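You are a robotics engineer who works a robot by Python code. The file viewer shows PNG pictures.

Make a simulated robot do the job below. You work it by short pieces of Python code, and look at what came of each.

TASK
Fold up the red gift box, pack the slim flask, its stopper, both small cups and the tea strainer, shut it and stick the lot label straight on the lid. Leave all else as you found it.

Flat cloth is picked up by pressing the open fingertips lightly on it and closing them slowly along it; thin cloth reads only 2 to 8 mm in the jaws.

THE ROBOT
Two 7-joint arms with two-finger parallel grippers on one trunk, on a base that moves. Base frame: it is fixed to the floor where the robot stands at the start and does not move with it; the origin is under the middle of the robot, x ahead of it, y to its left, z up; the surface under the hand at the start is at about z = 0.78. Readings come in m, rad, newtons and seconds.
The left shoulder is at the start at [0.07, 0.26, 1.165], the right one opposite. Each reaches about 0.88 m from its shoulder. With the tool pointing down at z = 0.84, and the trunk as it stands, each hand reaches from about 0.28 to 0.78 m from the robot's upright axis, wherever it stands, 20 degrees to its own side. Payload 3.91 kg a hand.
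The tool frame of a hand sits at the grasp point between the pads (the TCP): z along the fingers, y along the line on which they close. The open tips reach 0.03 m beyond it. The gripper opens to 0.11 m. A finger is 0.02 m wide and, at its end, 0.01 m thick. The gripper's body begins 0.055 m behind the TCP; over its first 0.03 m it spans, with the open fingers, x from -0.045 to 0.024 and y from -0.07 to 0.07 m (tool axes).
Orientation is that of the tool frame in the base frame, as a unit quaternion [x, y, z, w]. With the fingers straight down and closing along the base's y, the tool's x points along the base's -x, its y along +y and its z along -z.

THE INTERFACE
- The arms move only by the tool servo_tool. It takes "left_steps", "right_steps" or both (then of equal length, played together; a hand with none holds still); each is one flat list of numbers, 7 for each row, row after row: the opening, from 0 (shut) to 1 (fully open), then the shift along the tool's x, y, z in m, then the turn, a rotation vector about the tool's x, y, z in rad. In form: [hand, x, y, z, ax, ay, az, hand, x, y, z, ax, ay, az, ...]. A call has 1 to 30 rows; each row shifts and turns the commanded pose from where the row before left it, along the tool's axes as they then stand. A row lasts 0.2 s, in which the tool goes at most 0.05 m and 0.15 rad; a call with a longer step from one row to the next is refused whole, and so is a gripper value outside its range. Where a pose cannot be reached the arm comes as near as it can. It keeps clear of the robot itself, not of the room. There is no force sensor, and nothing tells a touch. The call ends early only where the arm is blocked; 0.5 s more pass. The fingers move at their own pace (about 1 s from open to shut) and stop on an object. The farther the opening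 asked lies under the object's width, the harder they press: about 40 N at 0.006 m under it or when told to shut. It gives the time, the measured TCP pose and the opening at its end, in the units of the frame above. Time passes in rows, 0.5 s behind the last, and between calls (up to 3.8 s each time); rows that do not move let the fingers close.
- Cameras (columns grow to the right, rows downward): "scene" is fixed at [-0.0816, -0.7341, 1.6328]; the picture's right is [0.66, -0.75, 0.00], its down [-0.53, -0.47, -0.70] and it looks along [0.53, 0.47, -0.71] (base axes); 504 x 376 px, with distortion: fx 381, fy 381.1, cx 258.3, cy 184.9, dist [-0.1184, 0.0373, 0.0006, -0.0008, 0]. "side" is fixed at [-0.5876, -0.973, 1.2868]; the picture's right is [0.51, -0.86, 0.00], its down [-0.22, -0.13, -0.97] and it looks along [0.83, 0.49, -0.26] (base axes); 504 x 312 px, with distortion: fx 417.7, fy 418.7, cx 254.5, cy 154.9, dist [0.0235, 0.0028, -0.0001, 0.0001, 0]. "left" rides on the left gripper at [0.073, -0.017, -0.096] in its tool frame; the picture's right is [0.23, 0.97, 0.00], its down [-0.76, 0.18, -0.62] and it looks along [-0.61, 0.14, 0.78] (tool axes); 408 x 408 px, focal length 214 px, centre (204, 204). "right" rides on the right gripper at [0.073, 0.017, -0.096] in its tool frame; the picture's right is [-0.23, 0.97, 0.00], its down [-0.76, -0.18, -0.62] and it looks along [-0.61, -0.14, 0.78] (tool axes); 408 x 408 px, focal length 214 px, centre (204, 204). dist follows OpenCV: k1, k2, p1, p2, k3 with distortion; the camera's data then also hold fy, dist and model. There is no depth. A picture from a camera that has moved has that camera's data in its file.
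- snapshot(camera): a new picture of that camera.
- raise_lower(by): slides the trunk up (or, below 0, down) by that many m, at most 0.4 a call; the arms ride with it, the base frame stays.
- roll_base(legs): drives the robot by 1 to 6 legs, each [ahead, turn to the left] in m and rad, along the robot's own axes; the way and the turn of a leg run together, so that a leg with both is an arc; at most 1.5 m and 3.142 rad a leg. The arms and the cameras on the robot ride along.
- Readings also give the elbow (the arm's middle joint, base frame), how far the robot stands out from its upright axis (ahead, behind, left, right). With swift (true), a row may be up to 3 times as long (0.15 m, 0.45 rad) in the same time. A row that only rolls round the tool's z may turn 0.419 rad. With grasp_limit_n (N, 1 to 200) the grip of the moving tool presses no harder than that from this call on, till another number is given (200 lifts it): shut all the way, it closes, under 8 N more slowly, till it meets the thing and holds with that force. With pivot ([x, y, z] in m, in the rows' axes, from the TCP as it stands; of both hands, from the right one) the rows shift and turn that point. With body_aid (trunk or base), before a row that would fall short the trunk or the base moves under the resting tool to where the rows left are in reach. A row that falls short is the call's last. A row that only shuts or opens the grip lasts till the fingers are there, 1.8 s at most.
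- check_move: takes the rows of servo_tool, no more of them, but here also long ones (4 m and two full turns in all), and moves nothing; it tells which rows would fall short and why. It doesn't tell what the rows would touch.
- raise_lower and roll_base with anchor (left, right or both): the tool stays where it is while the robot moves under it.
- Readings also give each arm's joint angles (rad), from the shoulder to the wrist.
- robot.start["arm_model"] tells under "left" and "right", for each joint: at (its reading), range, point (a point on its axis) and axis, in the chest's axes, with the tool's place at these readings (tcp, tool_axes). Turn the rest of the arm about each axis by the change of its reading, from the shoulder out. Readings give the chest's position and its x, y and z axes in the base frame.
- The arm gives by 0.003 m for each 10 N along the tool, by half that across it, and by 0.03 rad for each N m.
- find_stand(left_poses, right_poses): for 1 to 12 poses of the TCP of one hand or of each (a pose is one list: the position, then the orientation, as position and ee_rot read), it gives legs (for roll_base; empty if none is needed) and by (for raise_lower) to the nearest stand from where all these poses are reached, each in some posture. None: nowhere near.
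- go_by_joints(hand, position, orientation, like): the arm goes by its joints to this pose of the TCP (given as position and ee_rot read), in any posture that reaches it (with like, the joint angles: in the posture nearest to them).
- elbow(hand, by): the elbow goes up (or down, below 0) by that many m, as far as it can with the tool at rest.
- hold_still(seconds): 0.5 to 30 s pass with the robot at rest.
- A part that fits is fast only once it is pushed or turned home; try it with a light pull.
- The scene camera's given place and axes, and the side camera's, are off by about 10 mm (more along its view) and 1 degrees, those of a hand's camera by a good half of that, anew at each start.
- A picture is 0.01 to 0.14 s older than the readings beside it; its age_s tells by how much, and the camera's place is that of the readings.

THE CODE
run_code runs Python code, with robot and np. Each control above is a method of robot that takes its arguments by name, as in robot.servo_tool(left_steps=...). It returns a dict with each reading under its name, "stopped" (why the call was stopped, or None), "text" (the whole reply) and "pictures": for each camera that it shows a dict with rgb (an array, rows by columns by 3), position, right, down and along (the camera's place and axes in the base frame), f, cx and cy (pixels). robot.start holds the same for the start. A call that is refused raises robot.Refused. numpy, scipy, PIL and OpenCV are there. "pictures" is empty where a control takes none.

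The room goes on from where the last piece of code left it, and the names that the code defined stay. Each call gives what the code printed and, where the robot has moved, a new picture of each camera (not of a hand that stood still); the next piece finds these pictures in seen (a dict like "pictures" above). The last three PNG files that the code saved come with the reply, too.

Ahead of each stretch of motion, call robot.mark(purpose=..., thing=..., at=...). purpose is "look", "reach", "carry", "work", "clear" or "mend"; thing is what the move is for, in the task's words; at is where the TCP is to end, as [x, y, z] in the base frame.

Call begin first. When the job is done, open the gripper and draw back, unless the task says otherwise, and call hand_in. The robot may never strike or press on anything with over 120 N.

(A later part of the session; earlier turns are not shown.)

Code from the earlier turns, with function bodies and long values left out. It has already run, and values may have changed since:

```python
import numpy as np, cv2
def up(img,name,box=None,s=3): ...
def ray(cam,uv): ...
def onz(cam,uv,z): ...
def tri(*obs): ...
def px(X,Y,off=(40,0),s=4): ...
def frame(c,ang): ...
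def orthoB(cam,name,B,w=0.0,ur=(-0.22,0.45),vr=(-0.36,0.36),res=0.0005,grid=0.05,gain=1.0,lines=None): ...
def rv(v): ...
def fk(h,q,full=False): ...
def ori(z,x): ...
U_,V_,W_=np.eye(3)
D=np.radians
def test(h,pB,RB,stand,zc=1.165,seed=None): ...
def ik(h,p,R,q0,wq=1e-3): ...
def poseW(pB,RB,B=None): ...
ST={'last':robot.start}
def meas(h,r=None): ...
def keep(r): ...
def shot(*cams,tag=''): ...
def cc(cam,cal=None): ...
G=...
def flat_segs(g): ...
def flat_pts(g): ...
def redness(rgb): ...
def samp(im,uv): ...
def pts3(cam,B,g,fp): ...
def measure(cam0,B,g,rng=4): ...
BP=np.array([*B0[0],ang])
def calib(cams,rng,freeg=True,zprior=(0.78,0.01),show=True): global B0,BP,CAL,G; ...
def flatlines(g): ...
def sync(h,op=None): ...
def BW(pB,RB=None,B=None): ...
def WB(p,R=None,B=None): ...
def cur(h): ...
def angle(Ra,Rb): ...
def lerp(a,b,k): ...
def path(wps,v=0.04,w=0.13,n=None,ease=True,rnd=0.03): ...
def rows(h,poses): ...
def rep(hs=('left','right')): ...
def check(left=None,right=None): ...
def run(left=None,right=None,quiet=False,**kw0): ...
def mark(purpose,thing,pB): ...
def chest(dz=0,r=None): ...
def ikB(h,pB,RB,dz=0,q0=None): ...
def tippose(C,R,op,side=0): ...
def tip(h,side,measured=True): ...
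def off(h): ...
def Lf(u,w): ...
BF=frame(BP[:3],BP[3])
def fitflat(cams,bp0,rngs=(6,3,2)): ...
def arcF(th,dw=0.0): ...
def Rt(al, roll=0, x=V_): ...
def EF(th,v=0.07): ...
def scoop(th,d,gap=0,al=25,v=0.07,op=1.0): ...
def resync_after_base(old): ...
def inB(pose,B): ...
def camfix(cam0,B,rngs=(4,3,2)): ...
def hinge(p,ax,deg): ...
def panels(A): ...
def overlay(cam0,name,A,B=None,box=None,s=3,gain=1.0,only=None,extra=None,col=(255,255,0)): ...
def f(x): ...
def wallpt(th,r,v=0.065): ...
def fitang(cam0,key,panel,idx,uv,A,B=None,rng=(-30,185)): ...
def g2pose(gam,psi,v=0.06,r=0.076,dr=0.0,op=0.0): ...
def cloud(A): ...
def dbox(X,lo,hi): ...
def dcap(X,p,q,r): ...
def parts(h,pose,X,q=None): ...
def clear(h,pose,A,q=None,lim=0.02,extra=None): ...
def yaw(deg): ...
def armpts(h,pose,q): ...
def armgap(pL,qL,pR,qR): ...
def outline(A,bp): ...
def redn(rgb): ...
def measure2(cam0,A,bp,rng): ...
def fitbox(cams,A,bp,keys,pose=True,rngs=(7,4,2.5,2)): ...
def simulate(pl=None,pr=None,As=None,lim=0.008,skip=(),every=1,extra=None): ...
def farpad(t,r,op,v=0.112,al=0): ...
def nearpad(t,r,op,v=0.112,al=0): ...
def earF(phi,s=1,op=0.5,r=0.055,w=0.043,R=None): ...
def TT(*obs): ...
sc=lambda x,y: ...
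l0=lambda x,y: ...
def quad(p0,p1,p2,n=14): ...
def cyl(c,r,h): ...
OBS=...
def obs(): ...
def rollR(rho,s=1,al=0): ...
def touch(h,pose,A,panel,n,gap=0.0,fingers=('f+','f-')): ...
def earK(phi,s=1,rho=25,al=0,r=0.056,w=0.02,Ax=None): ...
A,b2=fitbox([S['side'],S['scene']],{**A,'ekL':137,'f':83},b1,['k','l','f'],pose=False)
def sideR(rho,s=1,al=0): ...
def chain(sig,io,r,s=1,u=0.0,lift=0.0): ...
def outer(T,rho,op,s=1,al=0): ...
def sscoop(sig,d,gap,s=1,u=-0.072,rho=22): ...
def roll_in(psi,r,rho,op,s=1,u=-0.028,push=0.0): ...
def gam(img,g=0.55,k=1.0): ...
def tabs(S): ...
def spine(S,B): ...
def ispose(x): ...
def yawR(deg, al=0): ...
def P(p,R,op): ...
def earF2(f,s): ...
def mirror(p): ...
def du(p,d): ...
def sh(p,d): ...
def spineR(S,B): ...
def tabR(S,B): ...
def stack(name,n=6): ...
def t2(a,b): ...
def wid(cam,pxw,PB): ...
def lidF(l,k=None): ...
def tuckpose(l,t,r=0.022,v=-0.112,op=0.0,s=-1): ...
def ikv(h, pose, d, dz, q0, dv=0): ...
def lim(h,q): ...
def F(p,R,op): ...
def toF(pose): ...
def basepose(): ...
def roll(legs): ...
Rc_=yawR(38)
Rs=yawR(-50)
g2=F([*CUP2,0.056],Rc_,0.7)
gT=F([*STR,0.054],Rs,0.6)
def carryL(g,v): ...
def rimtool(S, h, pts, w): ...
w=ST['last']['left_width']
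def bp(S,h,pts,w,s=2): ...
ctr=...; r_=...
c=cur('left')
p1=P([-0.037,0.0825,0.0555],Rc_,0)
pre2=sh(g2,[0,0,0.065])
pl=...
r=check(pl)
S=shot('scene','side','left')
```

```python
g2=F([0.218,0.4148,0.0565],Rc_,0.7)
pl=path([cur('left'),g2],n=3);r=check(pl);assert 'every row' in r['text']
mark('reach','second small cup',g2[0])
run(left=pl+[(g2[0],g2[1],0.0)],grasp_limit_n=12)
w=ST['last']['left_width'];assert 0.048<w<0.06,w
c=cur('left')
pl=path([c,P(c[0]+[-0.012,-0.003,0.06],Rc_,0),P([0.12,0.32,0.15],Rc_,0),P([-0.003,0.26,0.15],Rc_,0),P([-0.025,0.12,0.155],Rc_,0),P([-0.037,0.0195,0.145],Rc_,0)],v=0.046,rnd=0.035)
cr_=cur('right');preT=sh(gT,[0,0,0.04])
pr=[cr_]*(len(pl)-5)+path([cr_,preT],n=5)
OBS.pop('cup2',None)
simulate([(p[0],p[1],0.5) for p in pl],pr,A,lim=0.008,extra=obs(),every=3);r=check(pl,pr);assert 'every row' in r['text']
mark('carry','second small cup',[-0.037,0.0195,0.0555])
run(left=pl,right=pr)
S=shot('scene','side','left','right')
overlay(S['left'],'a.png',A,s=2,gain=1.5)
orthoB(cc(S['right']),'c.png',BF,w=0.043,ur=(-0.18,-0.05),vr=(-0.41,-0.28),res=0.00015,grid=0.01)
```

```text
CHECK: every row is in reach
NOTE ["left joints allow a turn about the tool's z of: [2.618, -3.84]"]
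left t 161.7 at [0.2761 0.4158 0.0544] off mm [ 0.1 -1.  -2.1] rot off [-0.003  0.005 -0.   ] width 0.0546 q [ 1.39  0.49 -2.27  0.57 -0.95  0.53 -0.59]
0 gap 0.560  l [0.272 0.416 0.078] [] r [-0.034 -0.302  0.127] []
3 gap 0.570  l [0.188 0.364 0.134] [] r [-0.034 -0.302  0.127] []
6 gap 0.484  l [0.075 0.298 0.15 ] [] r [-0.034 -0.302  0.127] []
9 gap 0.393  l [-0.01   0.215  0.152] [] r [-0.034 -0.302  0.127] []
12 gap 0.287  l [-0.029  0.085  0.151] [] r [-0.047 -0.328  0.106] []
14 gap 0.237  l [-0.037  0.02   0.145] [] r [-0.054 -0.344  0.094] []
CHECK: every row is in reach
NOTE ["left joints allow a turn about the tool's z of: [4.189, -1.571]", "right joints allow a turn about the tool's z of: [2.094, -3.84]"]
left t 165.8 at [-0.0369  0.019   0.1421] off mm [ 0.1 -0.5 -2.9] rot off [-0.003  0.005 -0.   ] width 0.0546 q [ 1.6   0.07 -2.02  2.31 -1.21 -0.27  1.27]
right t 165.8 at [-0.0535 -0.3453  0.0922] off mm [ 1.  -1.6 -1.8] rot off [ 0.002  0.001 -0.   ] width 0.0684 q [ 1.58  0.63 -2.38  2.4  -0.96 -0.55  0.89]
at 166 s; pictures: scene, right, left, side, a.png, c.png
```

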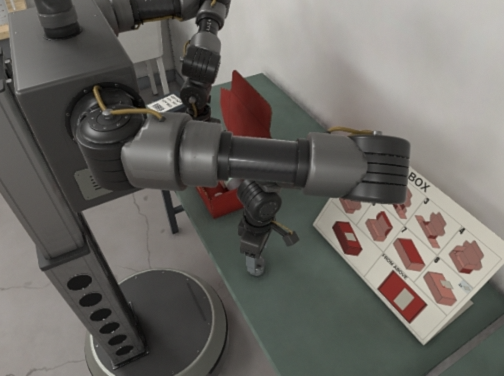

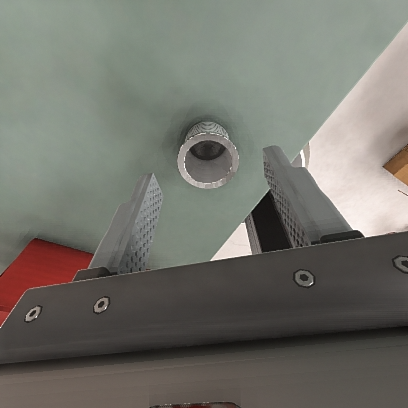

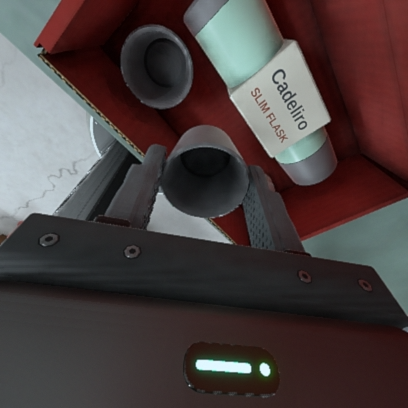

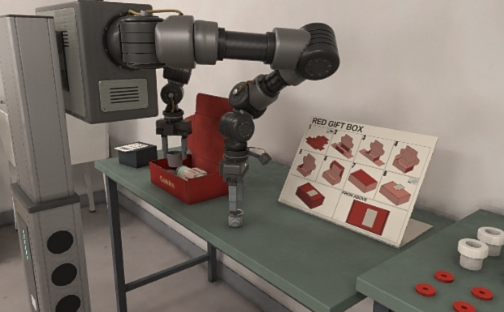

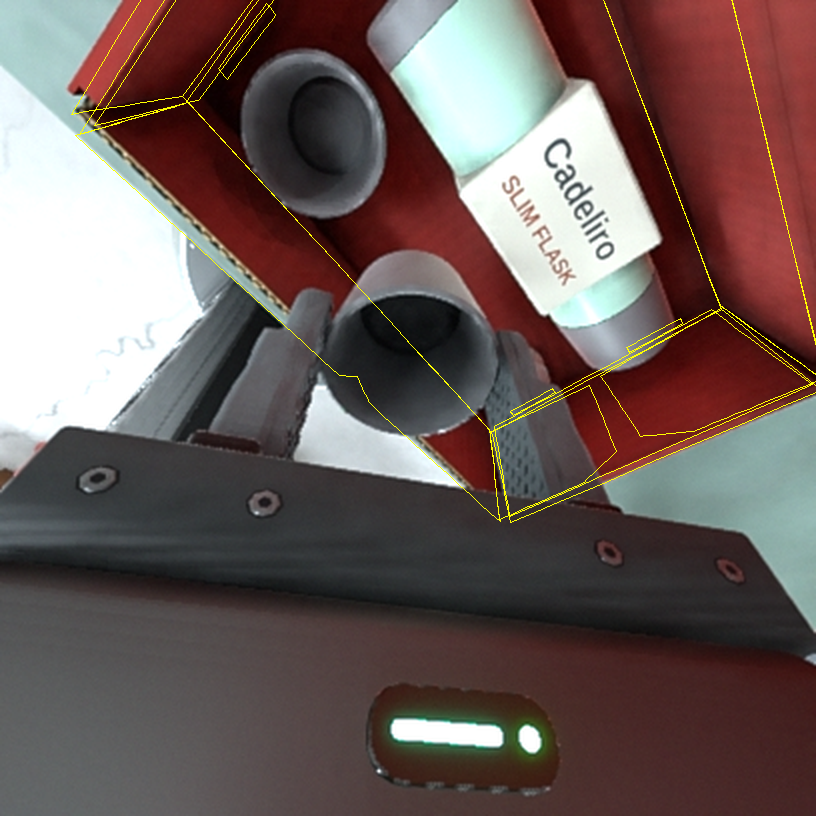

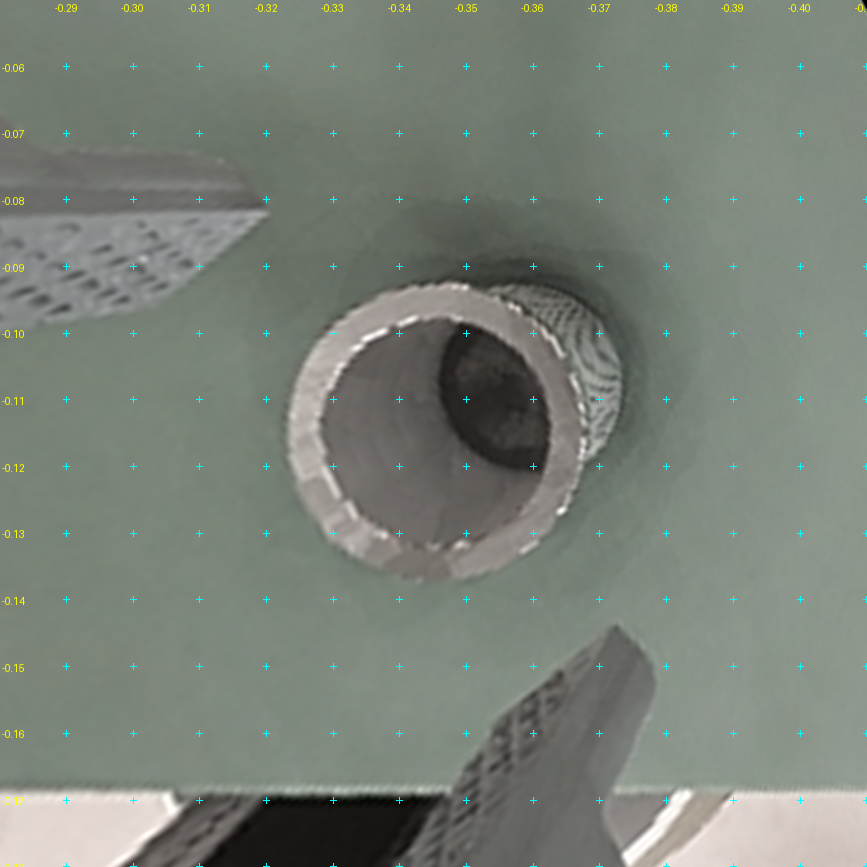

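```python
ctr,r_=rimtool(S,'left',np.array([(241,125),(300,48),(387,140),(328,218),(268,192),(362,78)])/2,0.0455);print('cup1',ctr,r_)
c=cur('left');p2=P([-0.037,ctr[1]-0.064+0.001,0.0565],Rc_,0)
gT=F([-0.1155,-0.3442,0.0555],Rs,0.6)
pl=path([c,P([*p2[0][:2],0.125],Rc_,0),p2],n=5,rnd=0.01)+[P(p2[0],Rc_,0.55)]
pr=[cur('right')]+path([cur('right'),gT],n=4)+[(gT[0],gT[1],0.0)]
mark('carry','second small cup',p2[0])
run(left=pl,right=pr,grasp_limit_n=12)
S=shot('left','right');up(gam(S['left']['rgb'],0.7),'a.png',s=2);up(S['right']['rgb'],'b.png',s=2)
```

```text
cup1 [-0.03675508  0.08119344] 0.028419864926589135
NOTE ["left joints allow a turn about the tool's z of: [4.189, -1.92]", "right joints allow a turn about the tool's z of: [2.094, -3.665]"]
left t 169.5 at [-0.0351  0.0167  0.0586] off mm [ 1.9 -1.5  2.1] rot off [-0.016 -0.013 -0.   ] width 0.0605 q [ 1.41  0.09 -2.12  2.13 -1.15 -0.45  1.1 ]
right t 169.5 at [-0.0562 -0.3421  0.0574] off mm [1.3 0.1 1.9] rot off [ 0.002 -0.001 -0.003] width 0.0453 q [ 1.38  0.69 -2.2   2.32 -1.07 -0.6   0.82]
at 170 s; pictures: scene, right, left, side, a.png, b.png
```

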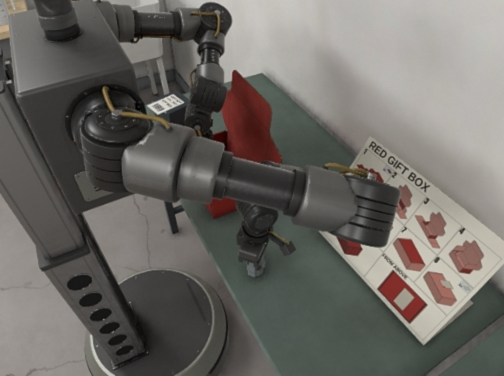

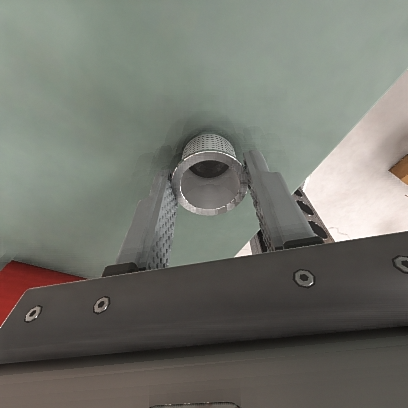

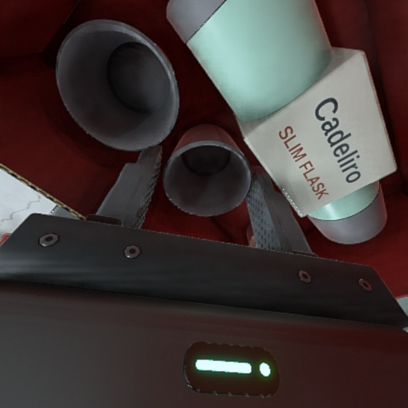

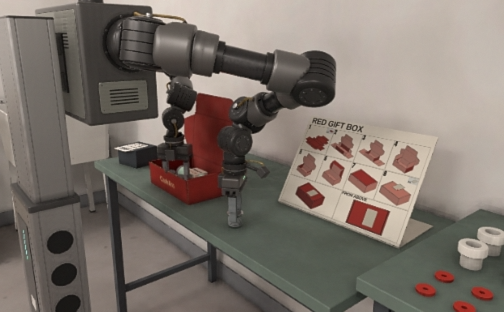

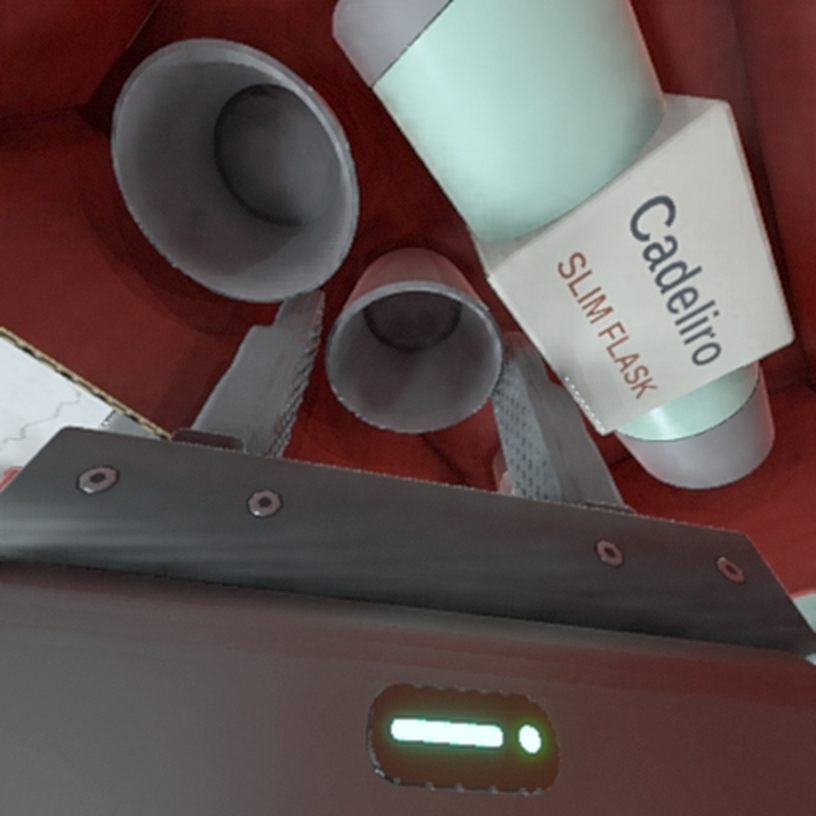

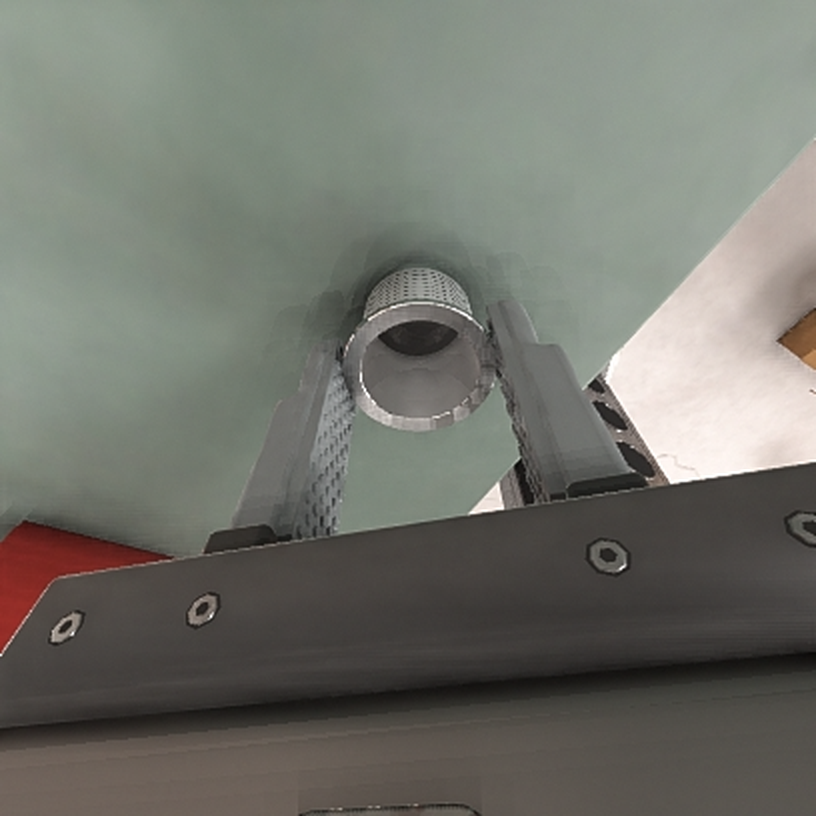

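```python
def dpt(l,de,x,y,s):
    H,e,n=lidF(l);d=D(de)
    return H+x*e+y*np.sin(d)*n+s*(G['bl']+y*np.cos(d))*V_, -np.cos(d)*n+s*np.sin(d)*V_
def dustpose(l,de,s,x=0.056,y=0.052,gap=0.0,tilt=60,yaw=None):
    yaw=0.33*de if yaw is None else yaw
    R=rv(s*D(yaw)*W_)@rollR(tilt,s);C,m=dpt(l,de,x,y,s)
    fr=1 if R[0,1]<0 else -1          # the finger nearer the robot
    corner=np.array([-0.009,fr*0.009,0.029])
    return (C+(0.002+gap)*m-R@corner,R,0.0)
DK=[(-3,0),(6,12),(13,26),(14,42),(11,58),(6,74),(1,90),(-4,104),(-8,114),(-10,120)]
AsD=[{**A,'l':l,'dL':d,'dR':d,'t':60} for l,d in DK]
dL=[dustpose(l,d,1) for l,d in DK];dR=[dustpose(l,d,-1) for l,d in DK]
OBS.pop('strainer',None)
preDL=dustpose(-3,0,1,gap=0.015);preDR=dustpose(-3,0,-1,gap=0.015)
c=cur('left')
outL=path([c,P([-0.038,0.018,0.135],Rc_,0.55),P([-0.02,0.20,0.16],rollR(15,1),0.2),P([0.03,0.265,0.15],rollR(40,1),0),P([0.125,0.265,0.145],rollR(57,1),0),preDL],v=0.046,w=0.14,rnd=0.03)
simulate(outL,None,A,lim=0.012,extra=obs())
print();simulate([preDL]+dL,[preDR]+dR,[AsD[0]]+AsD,lim=0.012,extra=obs())
```

```text
0 gap 0.231  l [-0.037  0.018  0.078] [(12, 'f-', 'f')]
1 gap 0.238  l [-0.038  0.019  0.119] []
2 gap 0.263  l [-0.036  0.035  0.137] []
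3 gap 0.295  l [-0.034  0.061  0.141] []
4 gap 0.329  l [-0.031  0.086  0.144] []
5 gap 0.362  l [-0.029  0.112  0.148] []
6 gap 0.396  l [-0.026  0.137  0.151] []
7 gap 0.430  l [-0.024  0.162  0.155] []
8 gap 0.464  l [-0.021  0.188  0.158] []
9 gap 0.492  l [-0.012  0.21   0.158] []
10 gap 0.520  l [0.003 0.23  0.155] []
11 gap 0.547  l [0.018 0.249 0.152] []
12 gap 0.568  l [0.041 0.263 0.15 ] []
13 gap 0.579  l [0.081 0.265 0.147] []
14 gap 0.581  l [0.115 0.258 0.145] []
15 gap 0.550  l [0.118 0.225 0.143] []
16 gap 0.529  l [0.115 0.203 0.143] [(9, 'f-', 'dL')]

0 gap 0.479  l [0.115 0.203 0.143] [(9, 'f-', 'dL')] r [ 0.115 -0.203  0.143] [(9, 'f+', 'dR')]
1 gap 0.479  l [0.1   0.203 0.144] [(0, 'f-', 'dL'), (10, 'f+', 'dL')] r [ 0.1   -0.203  0.144] [(0, 'f+', 'dR'), (10, 'f-', 'dR')]
2 gap 0.472  l [0.078 0.203 0.144] [(0, 'f-', 'dL'), (11, 'f+', 'dL')] r [ 0.078 -0.203  0.144] [(0, 'f+', 'dR'), (11, 'f-', 'dR')]
3 gap 0.457  l [0.057 0.2   0.139] [(1, 'f-', 'dL'), (10, 'f+', 'dL')] r [ 0.057 -0.2    0.139] [(1, 'f+', 'dR'), (10, 'f-', 'dR')]
4 gap 0.432  l [0.041 0.193 0.136] [(1, 'f-', 'dL'), (10, 'f+', 'dL')] r [ 0.041 -0.193  0.136] [(1, 'f+', 'dR'), (10, 'f-', 'dR')]
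5 gap 0.399  l [0.032 0.182 0.137] [(2, 'f-', 'dL'), (9, 'f+', 'dL')] r [ 0.032 -0.182  0.137] [(2, 'f+', 'dR'), (9, 'f-', 'dR')]
6 gap 0.360  l [0.027 0.169 0.141] [(3, 'f-', 'dL'), (8, 'f+', 'dL')] r [ 0.027 -0.169  0.141] [(3, 'f+', 'dR'), (8, 'f-', 'dR')]
7 gap 0.317  l [0.026 0.154 0.145] [(3, 'f-', 'dL'), (6, 'f+', 'dL')] r [ 0.026 -0.154  0.145] [(3, 'f+', 'dR'), (6, 'f-', 'dR')]
8 gap 0.279  l [0.03  0.141 0.149] [(2, 'f-', 'dL'), (5, 'f+', 'dL')] r [ 0.03  -0.141  0.149] [(2, 'f+', 'dR'), (5, 'f-', 'dR')]
9 gap 0.251  l [0.035 0.131 0.152] [(2, 'f-', 'dL'), (4, 'f+', 'dL')] r [ 0.035 -0.131  0.152] [(2, 'f+', 'dR'), (4, 'f-', 'dR')]
10 gap 0.235  l [0.039 0.126 0.153] [(2, 'f-', 'dL'), (3, 'f+', 'dL')] r [ 0.039 -0.126  0.153] [(2, 'f+', 'dR'), (3, 'f-', 'dR')]
at 170 s; pictures: none, as the robot has not moved
```

```python
cr_=cur('right');Rs2=yawR(-40)
pr=path([cr_,P(cr_[0]+[0.005,0.005,0.06],Rs,0),P([-0.03,-0.24,0.15],yawR(-46),0),P([-0.035,-0.09,0.155],Rs2,0),P([-0.039,-0.044,0.14],Rs2,0)],v=0.04,rnd=0.03)
pr=[cr_]*2+pr
simulate(outL,[(p[0],p[1],0.42) for p in pr],A,lim=0.010,extra=obs(),every=2);r=check(outL,pr);assert 'every row' in r['text']
mark('carry','tea strainer',[-0.039,-0.044,0.057])
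run(left=outL,right=pr)
S=shot('scene','side','left','right')
overlay(S['right'],'a.png',A,s=2,gain=1.3);overlay(S['left'],'b.png',A,s=2,gain=1.3)
```

```text
0 gap 0.231  l [-0.037  0.018  0.078] [] r [-0.057 -0.342  0.055] []
2 gap 0.257  l [-0.036  0.035  0.137] [] r [-0.056 -0.341  0.074] []
4 gap 0.284  l [-0.031  0.086  0.144] [] r [-0.046 -0.309  0.126] []
6 gap 0.281  l [-0.026  0.137  0.151] [] r [-0.032 -0.241  0.147] []
8 gap 0.276  l [-0.021  0.188  0.158] [] r [-0.032 -0.169  0.152] []
10 gap 0.262  l [0.003 0.23  0.155] [] r [-0.035 -0.096  0.153] []
12 gap 0.260  l [0.041 0.263 0.15 ] [] r [-0.039 -0.044  0.14 ] []
14 gap 0.280  l [0.115 0.258 0.145] []
16 gap 0.230  l [0.115 0.203 0.143] [(9, 'f-', 'dL')]
CHECK: every row is in reach
NOTE ["left joints allow a turn about the tool's z of: [3.84, -2.443]", "right joints allow a turn about the tool's z of: [1.571, -4.363]"]
left t 173.4 at [0.1168 0.2035 0.1402] off mm [ 1.9  0.3 -2.3] rot off [0.    0.001 0.004] width 0.0085 q [ 1.26  1.07 -1.87  1.68 -0.36  0.64  0.74]
right t 173.4 at [-0.0364 -0.0449  0.1396] off mm [ 2.6 -0.9 -0.4] rot off [ 0.006  0.001 -0.   ] width 0.0453 q [ 1.58 -0.19 -1.95  2.03 -1.22 -0.16  1.31]
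at 174 s; pictures: scene, right, left, side, a.png, b.png
```

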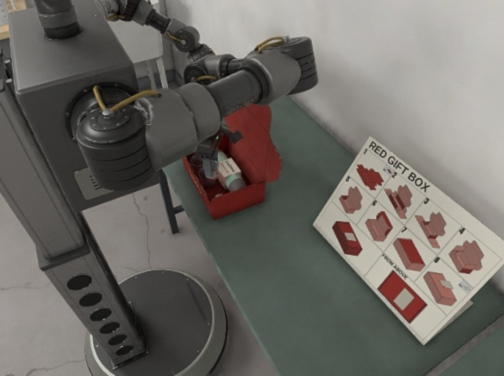

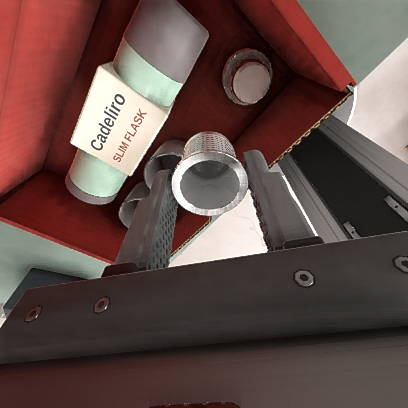

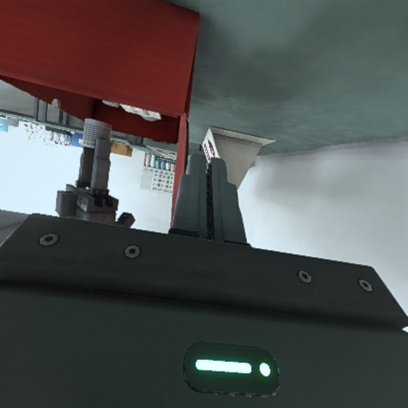

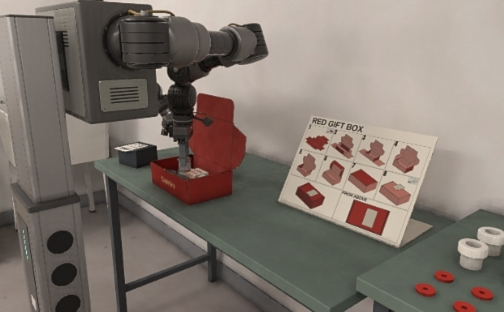

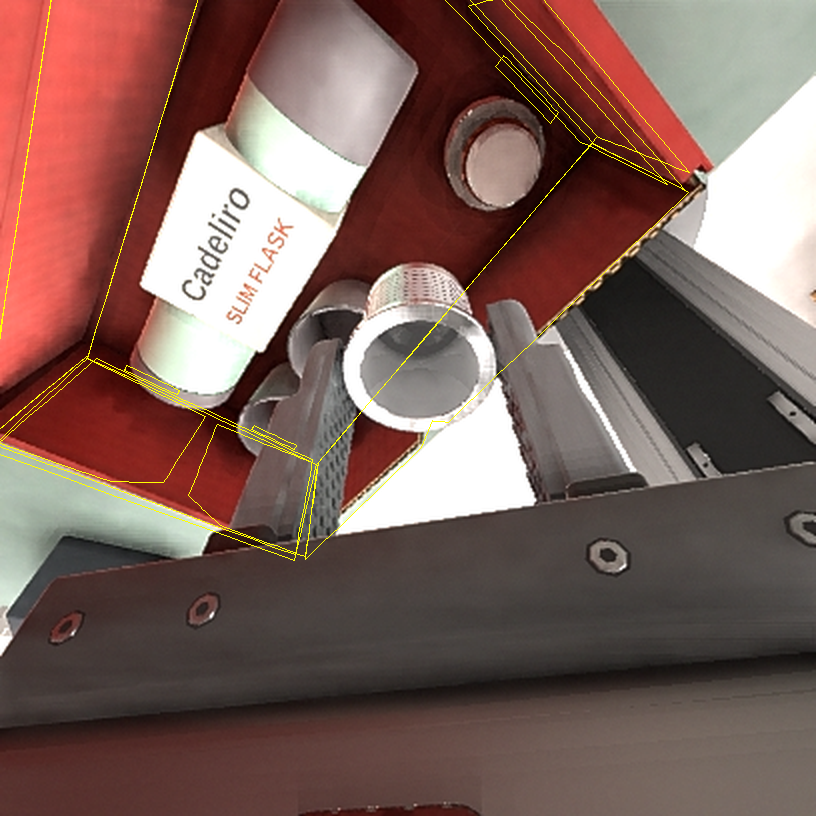

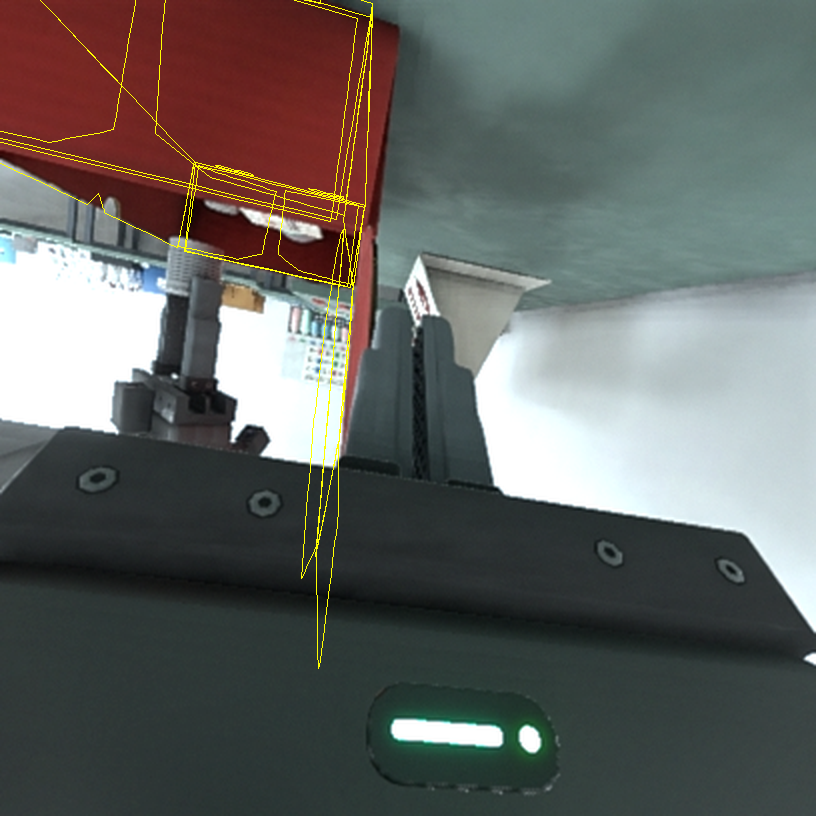

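```python
print('right outer top',bp(S,'right',[(592,0),(712,168)],0.084))
print('front top',bp(S,'right',[(690,195),(545,332),(345,505)],0.081))
print('left outer top',bp(S,'right',[(0,455),(200,530)],0.084))
print('L cam back-left foot',bp(S,'left',[(398,25)],0.001))
print('sleeve top',bp(S,'right',[(198,130),(335,225),(257,352),(141,283)],0.057))
print('stopper top',rimtool(S,'right',np.array([(464,163),(503,123),(543,160),(503,203)])/2,0.037))
print('cup2',rimtool(S,'right',np.array([(290,345),(300,318),(325,305),(298,372)])/2,0.0455))
print('tcp',WB(*meas('right'))[0])
b0_=np.r_[BW([-0.051,-0.007,0],B=BF),BP[3]-D(1)]
Ax,bx=fitbox([S['side'],S['scene'],S['right'],S['left']],A,b0_,['f','k','l'],pose=True,rngs=(6,4,2.5,2));Bx=frame(bx[:3],bx[3])
overlay(S['right'],'a.png',Ax,B=Bx,s=2,gain=1.3);overlay(S['left'],'b.png',Ax,B=Bx,s=2,gain=1.5);overlay(S['side'],'c.png',Ax,B=Bx,box=(110,80,290,230),s=6,gain=1.3)
```

```text
right outer top [[-0.0256, -0.1397], [-0.0848, -0.1373]]
front top [[-0.0882, -0.1297], [-0.0878, -0.0684], [-0.0795, 0.0696]]
left outer top [[0.0756, 0.1313], [-0.0227, 0.134]]
L cam back-left foot [[0.092, 0.1258]]
sleeve top [[0.0514, -0.0462], [-0.002, -0.0469], [-0.0012, 0.0244], [0.0521, 0.0216]]
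stopper top (array([-0.04515127, -0.09985677]), np.float64(0.014908470891392824))
cup2 (array([-0.03755041,  0.00782836]), np.float64(0.027384441107911616))
tcp [-0.03643911 -0.04485771  0.13961633]
fit [('side', 233), ('scene', 175), ('right', 29), ('left', 96)] at [-0.0547 -0.0103] turn -1.32 {'f': '85.9+-0.6', 'k': '87.1+-0.4', 'l': '-1.1+-0.6'}
at 174 s; pictures: a.png, b.png, c.png
```

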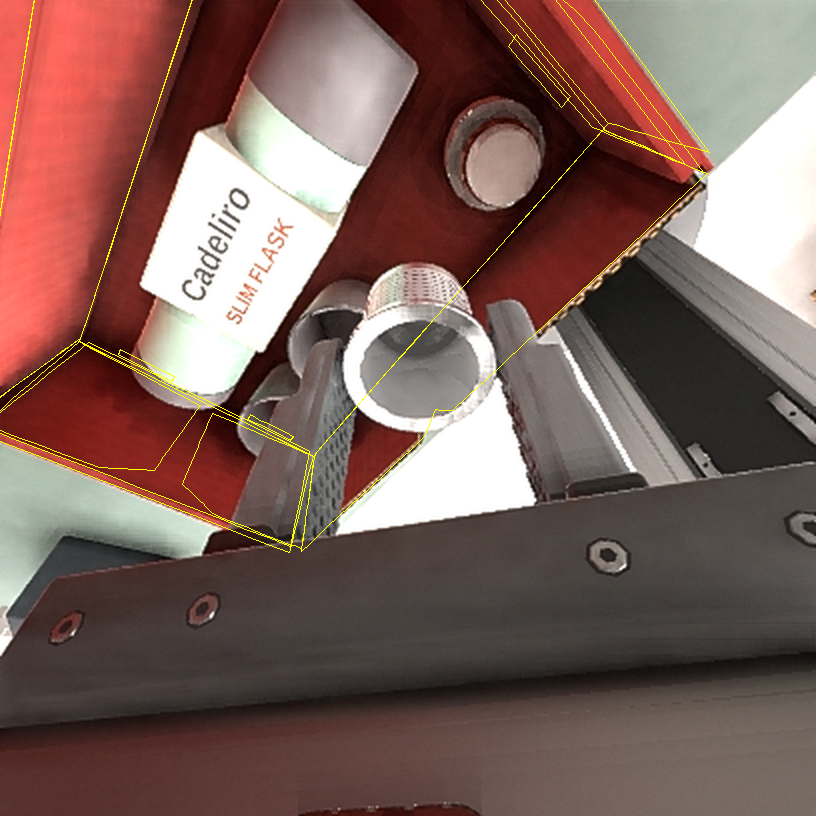

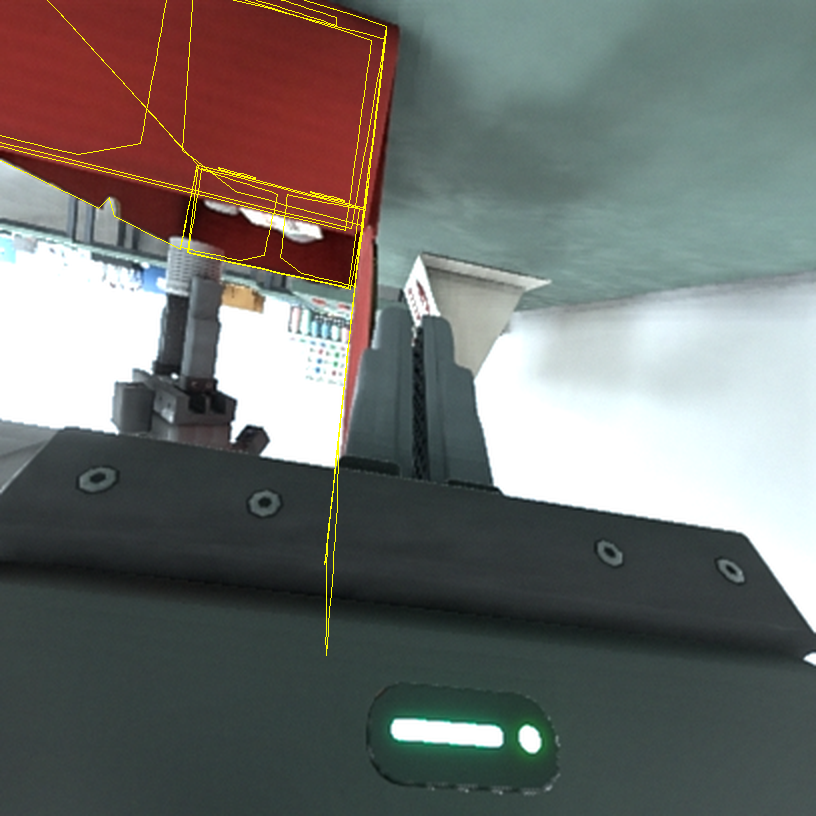

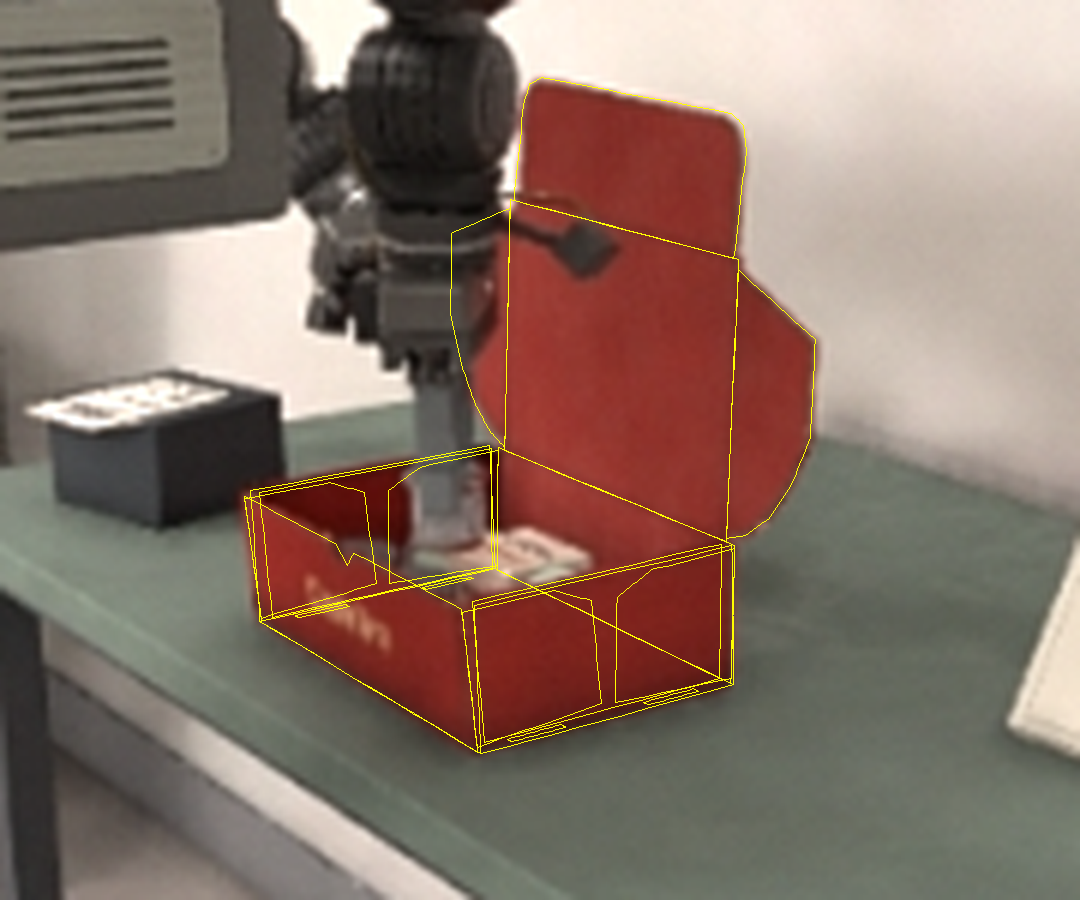

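```python
c=cur('right');Rs2=yawR(-46);pT=P([-0.045,-0.052,0.0575],Rs2,0)
mark('carry','tea strainer',pT[0])
run(right=path([c,P([*pT[0][:2],0.118],Rs2,0),pT],n=5,rnd=0.01)+[P(pT[0],Rs2,0.46)])
S=shot('scene','side','left','right');rep()
up(gam(S['right']['rgb'],0.7),'a.png',s=2)
b0_=np.r_[BW([-0.054,-0.007,0],B=BF),BP[3]-D(2)]
Ax,bx=fitbox([S['side'],S['scene'],S['left']],A,b0_,['f','k','l'],pose=True,rngs=(4,2.5,2));Bx=frame(bx[:3],bx[3])
overlay(S['left'],'b.png',Ax,B=Bx,s=2,gain=1.5)
```

```text
NOTE ["right joints allow a turn about the tool's z of: [1.745, -4.363]"]
right t 175.2 at [-0.0453 -0.0529  0.0581] off mm [-0.3 -0.9  0.6] rot off [0.005 0.005 0.002] width 0.0501 q [ 1.4  -0.19 -2.08  1.9  -1.16 -0.31  1.28]
left t 175.2 at [0.1167 0.2032 0.1402] off mm [ 1.8 -0.1 -2.3] rot off [ 0.001 -0.001  0.001] width 0.0001 q [ 1.26  1.07 -1.87  1.68 -0.36  0.64  0.74]
right t 175.2 at [-0.0453 -0.0529  0.0581] off mm [-0.3 -0.9  0.6] rot off [0.005 0.005 0.002] width 0.0501 q [ 1.4  -0.19 -2.08  1.9  -1.16 -0.31  1.28]
fit [('side', 204), ('scene', 157), ('left', 92)] at [-0.0547 -0.0134] turn -1.44 {'f': '86.3+-0.5', 'k': '88.7+-0.4', 'l': '-3.6+-0.6'}
at 175 s; pictures: scene, right, side, a.png, b.png
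```

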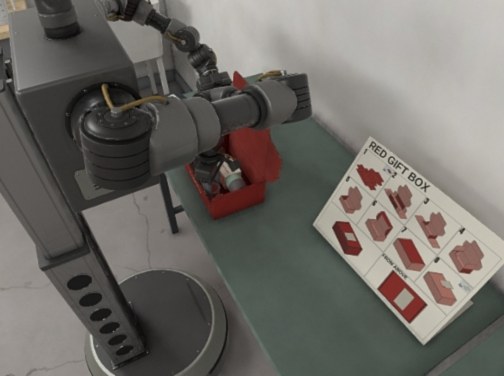

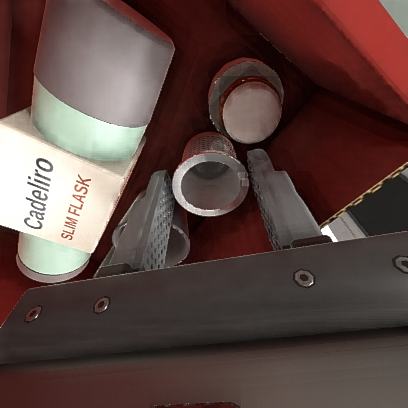

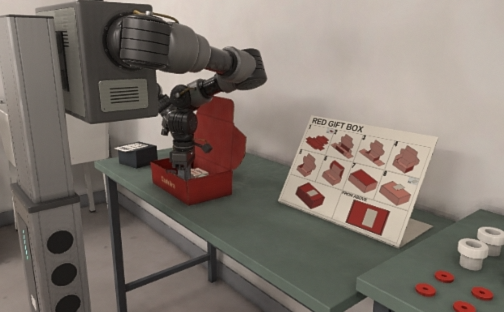

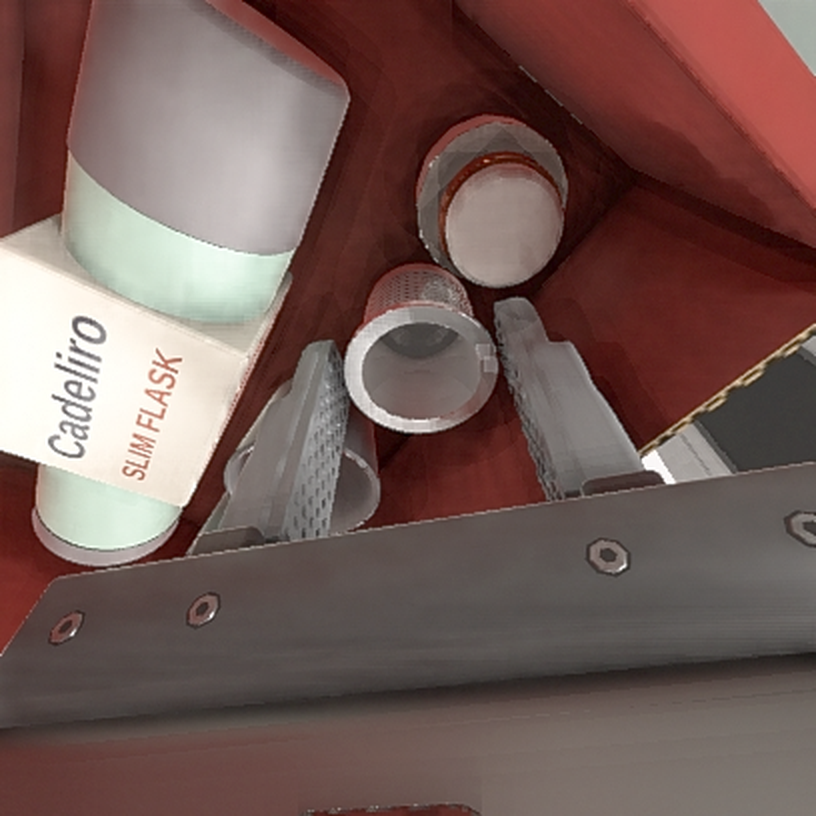

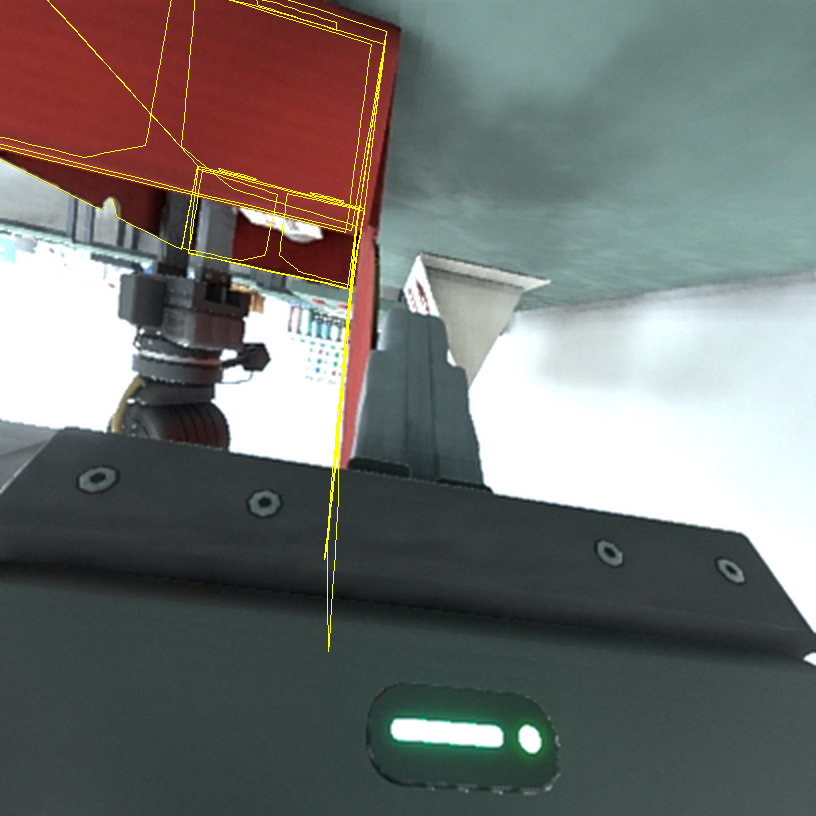

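```python
b1=np.r_[BW([-0.054,-0.006,0],B=BF),BP[3]-D(2)];B0=frame(b1[:3],b1[3]);A.update(f=86.5,k=88,l=-3,t=-3)
c=cur('right');preK=tuckpose(-3,-3,r=0.042,v=-0.165,op=0.45)
pr=path([c,P(c[0]+[0,0,0.08],c[1],0.46),P([-0.02,-0.15,0.19],rv(D(15)*W_)@rollR(25,-1),0.45),P([0.03,-0.21,0.255],rollR(60,-1),0.45),P([0.09,-0.20,0.282],rollR(85,-1),0.45),preK],v=0.046,w=0.17,rnd=0.03)
simulate(None,pr,A,lim=0.012,extra=obs());r=check(None,pr);assert 'every row' in r['text']
mark('reach','tuck flap of the lid',tuckpose(-3,-3,r=0.042,v=-0.127)[0])
run(right=pr,swift=True,grasp_limit_n=200)
S=shot('scene','side','left','right')
overlay(S['right'],'a.png',A,s=2,gain=1.2);overlay(S['side'],'c.png',A,box=(110,70,290,220),s=6,gain=1.3)
```

```text
0 gap 0.240  r [-0.047 -0.05   0.079] [(3, 'f+', 'f')]
1 gap 0.240  r [-0.047 -0.051  0.121] []
2 gap 0.262  r [-0.043 -0.065  0.146] []
3 gap 0.296  r [-0.037 -0.088  0.158] []
4 gap 0.332  r [-0.03  -0.112  0.17 ] []
5 gap 0.368  r [-0.024 -0.135  0.182] []
6 gap 0.402  r [-0.015 -0.155  0.196] []
7 gap 0.431  r [-0.004 -0.17   0.211] []
8 gap 0.458  r [ 0.009 -0.184  0.227] []
9 gap 0.485  r [ 0.021 -0.199  0.243] []
10 gap 0.503  r [ 0.036 -0.208  0.257] []
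11 gap 0.505  r [ 0.057 -0.205  0.267] []
12 gap 0.503  r [ 0.079 -0.201  0.277] []
13 gap 0.485  r [ 0.097 -0.182  0.282] []
14 gap 0.468  r [ 0.104 -0.165  0.282] []
CHECK: every row is in reach
NOTE ["right joints allow a turn about the tool's z of: [1.745, -4.363]"]
right t 178.8 at [ 0.1062 -0.1669  0.2798] off mm [ 2.4 -1.9 -1.8] rot off [-0.     0.008 -0.002] width 0.0501 q [ 1.04  0.92 -1.56  1.95  0.    0.52  1.21]
at 179 s; pictures: scene, right, side, a.png, c.png
```

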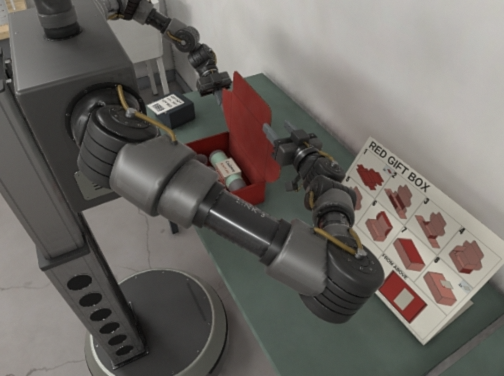

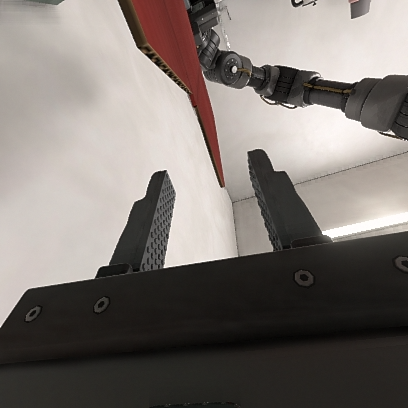

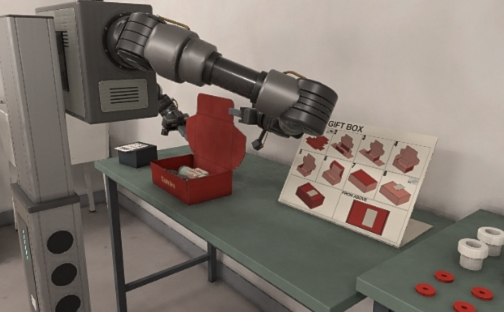

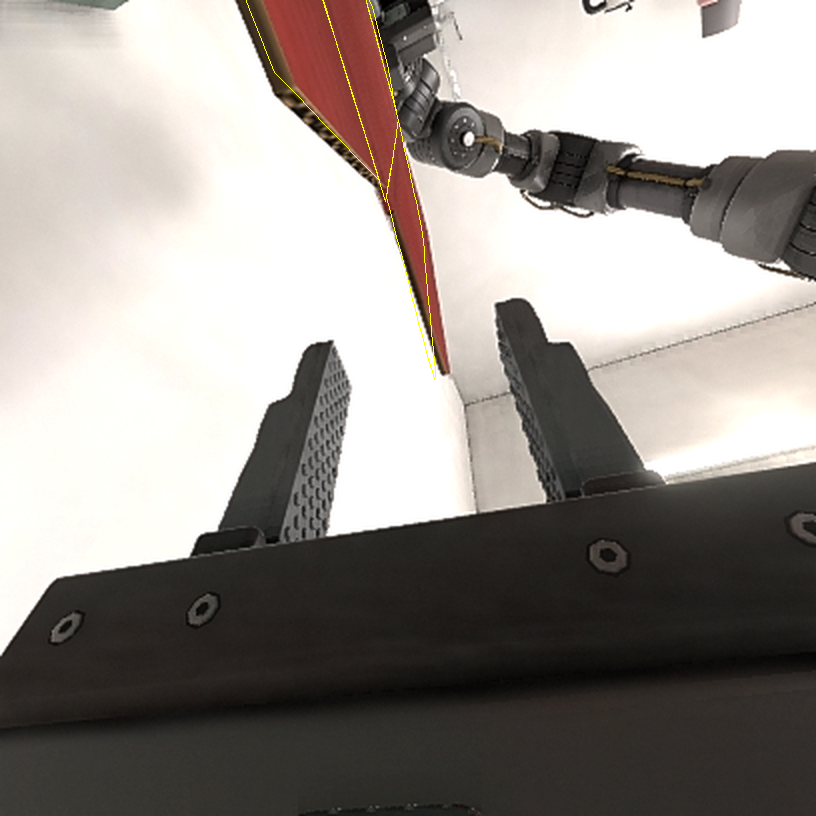

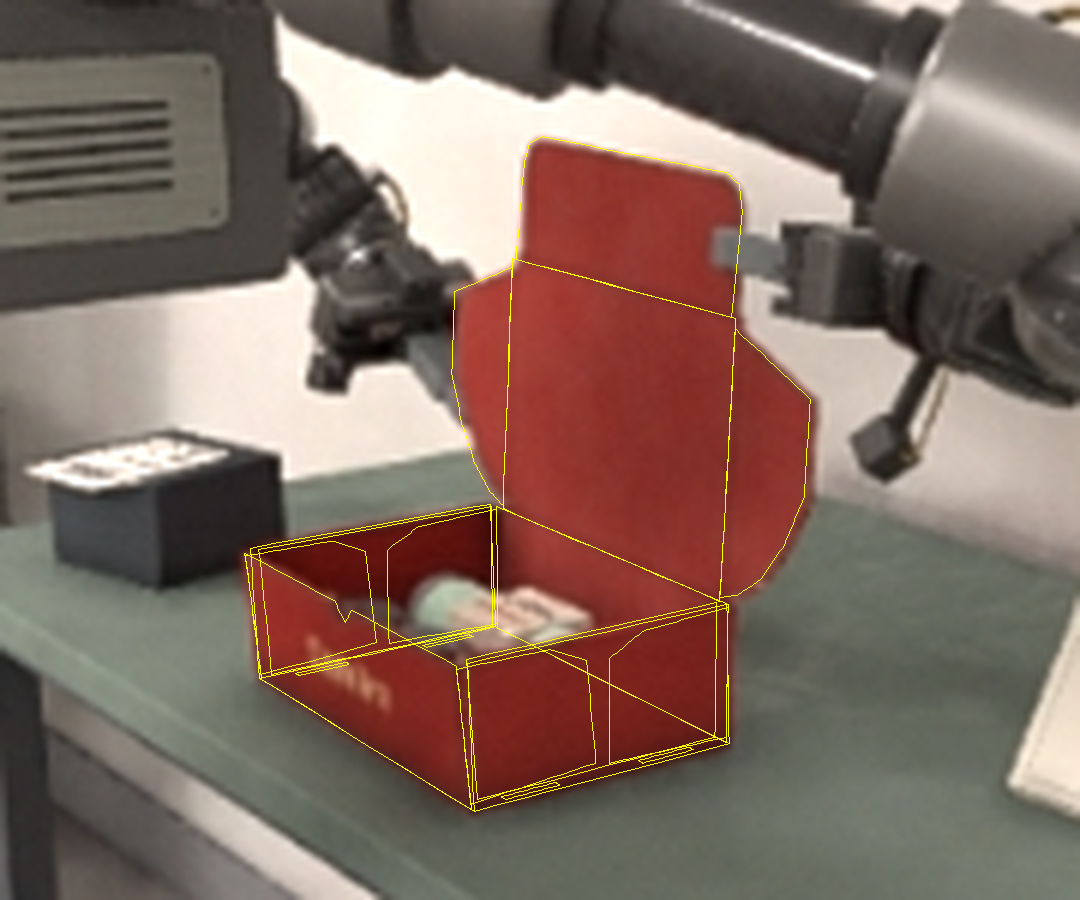

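```python
dk=np.array([-0.003,0.001,0.002])
def tk(t,v=-0.127,op=0.0): return sh(tuckpose(-3,t,r=0.042,v=v,op=op),dk)
g=tk(0,op=0.2);mark('reach','tuck flap of the lid',g[0])
run(right=[lerp(cur('right'),g,0.5),g,tk(0)])
w=ST['last']['right_width'];assert 0.0008<w<0.006,w
ts=[7,20,35,50,65,80,93,101,104]
pr=[tk(t) for t in ts]
simulate(None,pr,[{**A,'t':t} for t in ts],lim=0.008,extra=obs(),skip=(('f+','t'),('f-','t')))
mark('work','tuck flap of the lid',pr[-1][0])
run(right=pr,swift=True)
S=shot('scene','side','left','right')
A2={**A,'t':104}
overlay(S['right'],'a.png',A2,s=2,gain=1.2);overlay(S['side'],'c.png',A2,box=(110,70,290,220),s=6,gain=1.3)
```

```text
NOTE ["right joints allow a turn about the tool's z of: [1.92, -4.189]"]
right t 180.0 at [ 0.1013 -0.1271  0.281 ] off mm [ 2.6 -1.1 -2.9] rot off [ 0.004  0.004 -0.005] width 0.0018 q [ 1.04  0.84 -1.55  1.97  0.    0.42  1.14]
0 gap 0.429  r [ 0.093 -0.126  0.284] []
1 gap 0.427  r [ 0.084 -0.126  0.283] []
2 gap 0.425  r [ 0.074 -0.126  0.278] []
3 gap 0.423  r [ 0.065 -0.126  0.272] []
4 gap 0.421  r [ 0.059 -0.126  0.263] []
5 gap 0.420  r [ 0.054 -0.126  0.253] []
6 gap 0.419  r [ 0.053 -0.126  0.244] []
7 gap 0.419  r [ 0.053 -0.126  0.238] [(8, 'body', 'dR')]
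8 gap 0.419  r [ 0.053 -0.126  0.235] [(4, 'body', 'dR')]
NOTE ["right joints allow a turn about the tool's z of: [3.84, -2.269]"]
right t 182.2 at [ 0.0564 -0.1268  0.2363] off mm [ 2.9 -0.8  0.8] rot off [0.002 0.011 0.011] width 0.0018 q [ 1.02  0.85 -1.75  2.02  0.14  0.39 -0.77]
at 182 s; pictures: scene, right, side, a.png, c.png
```

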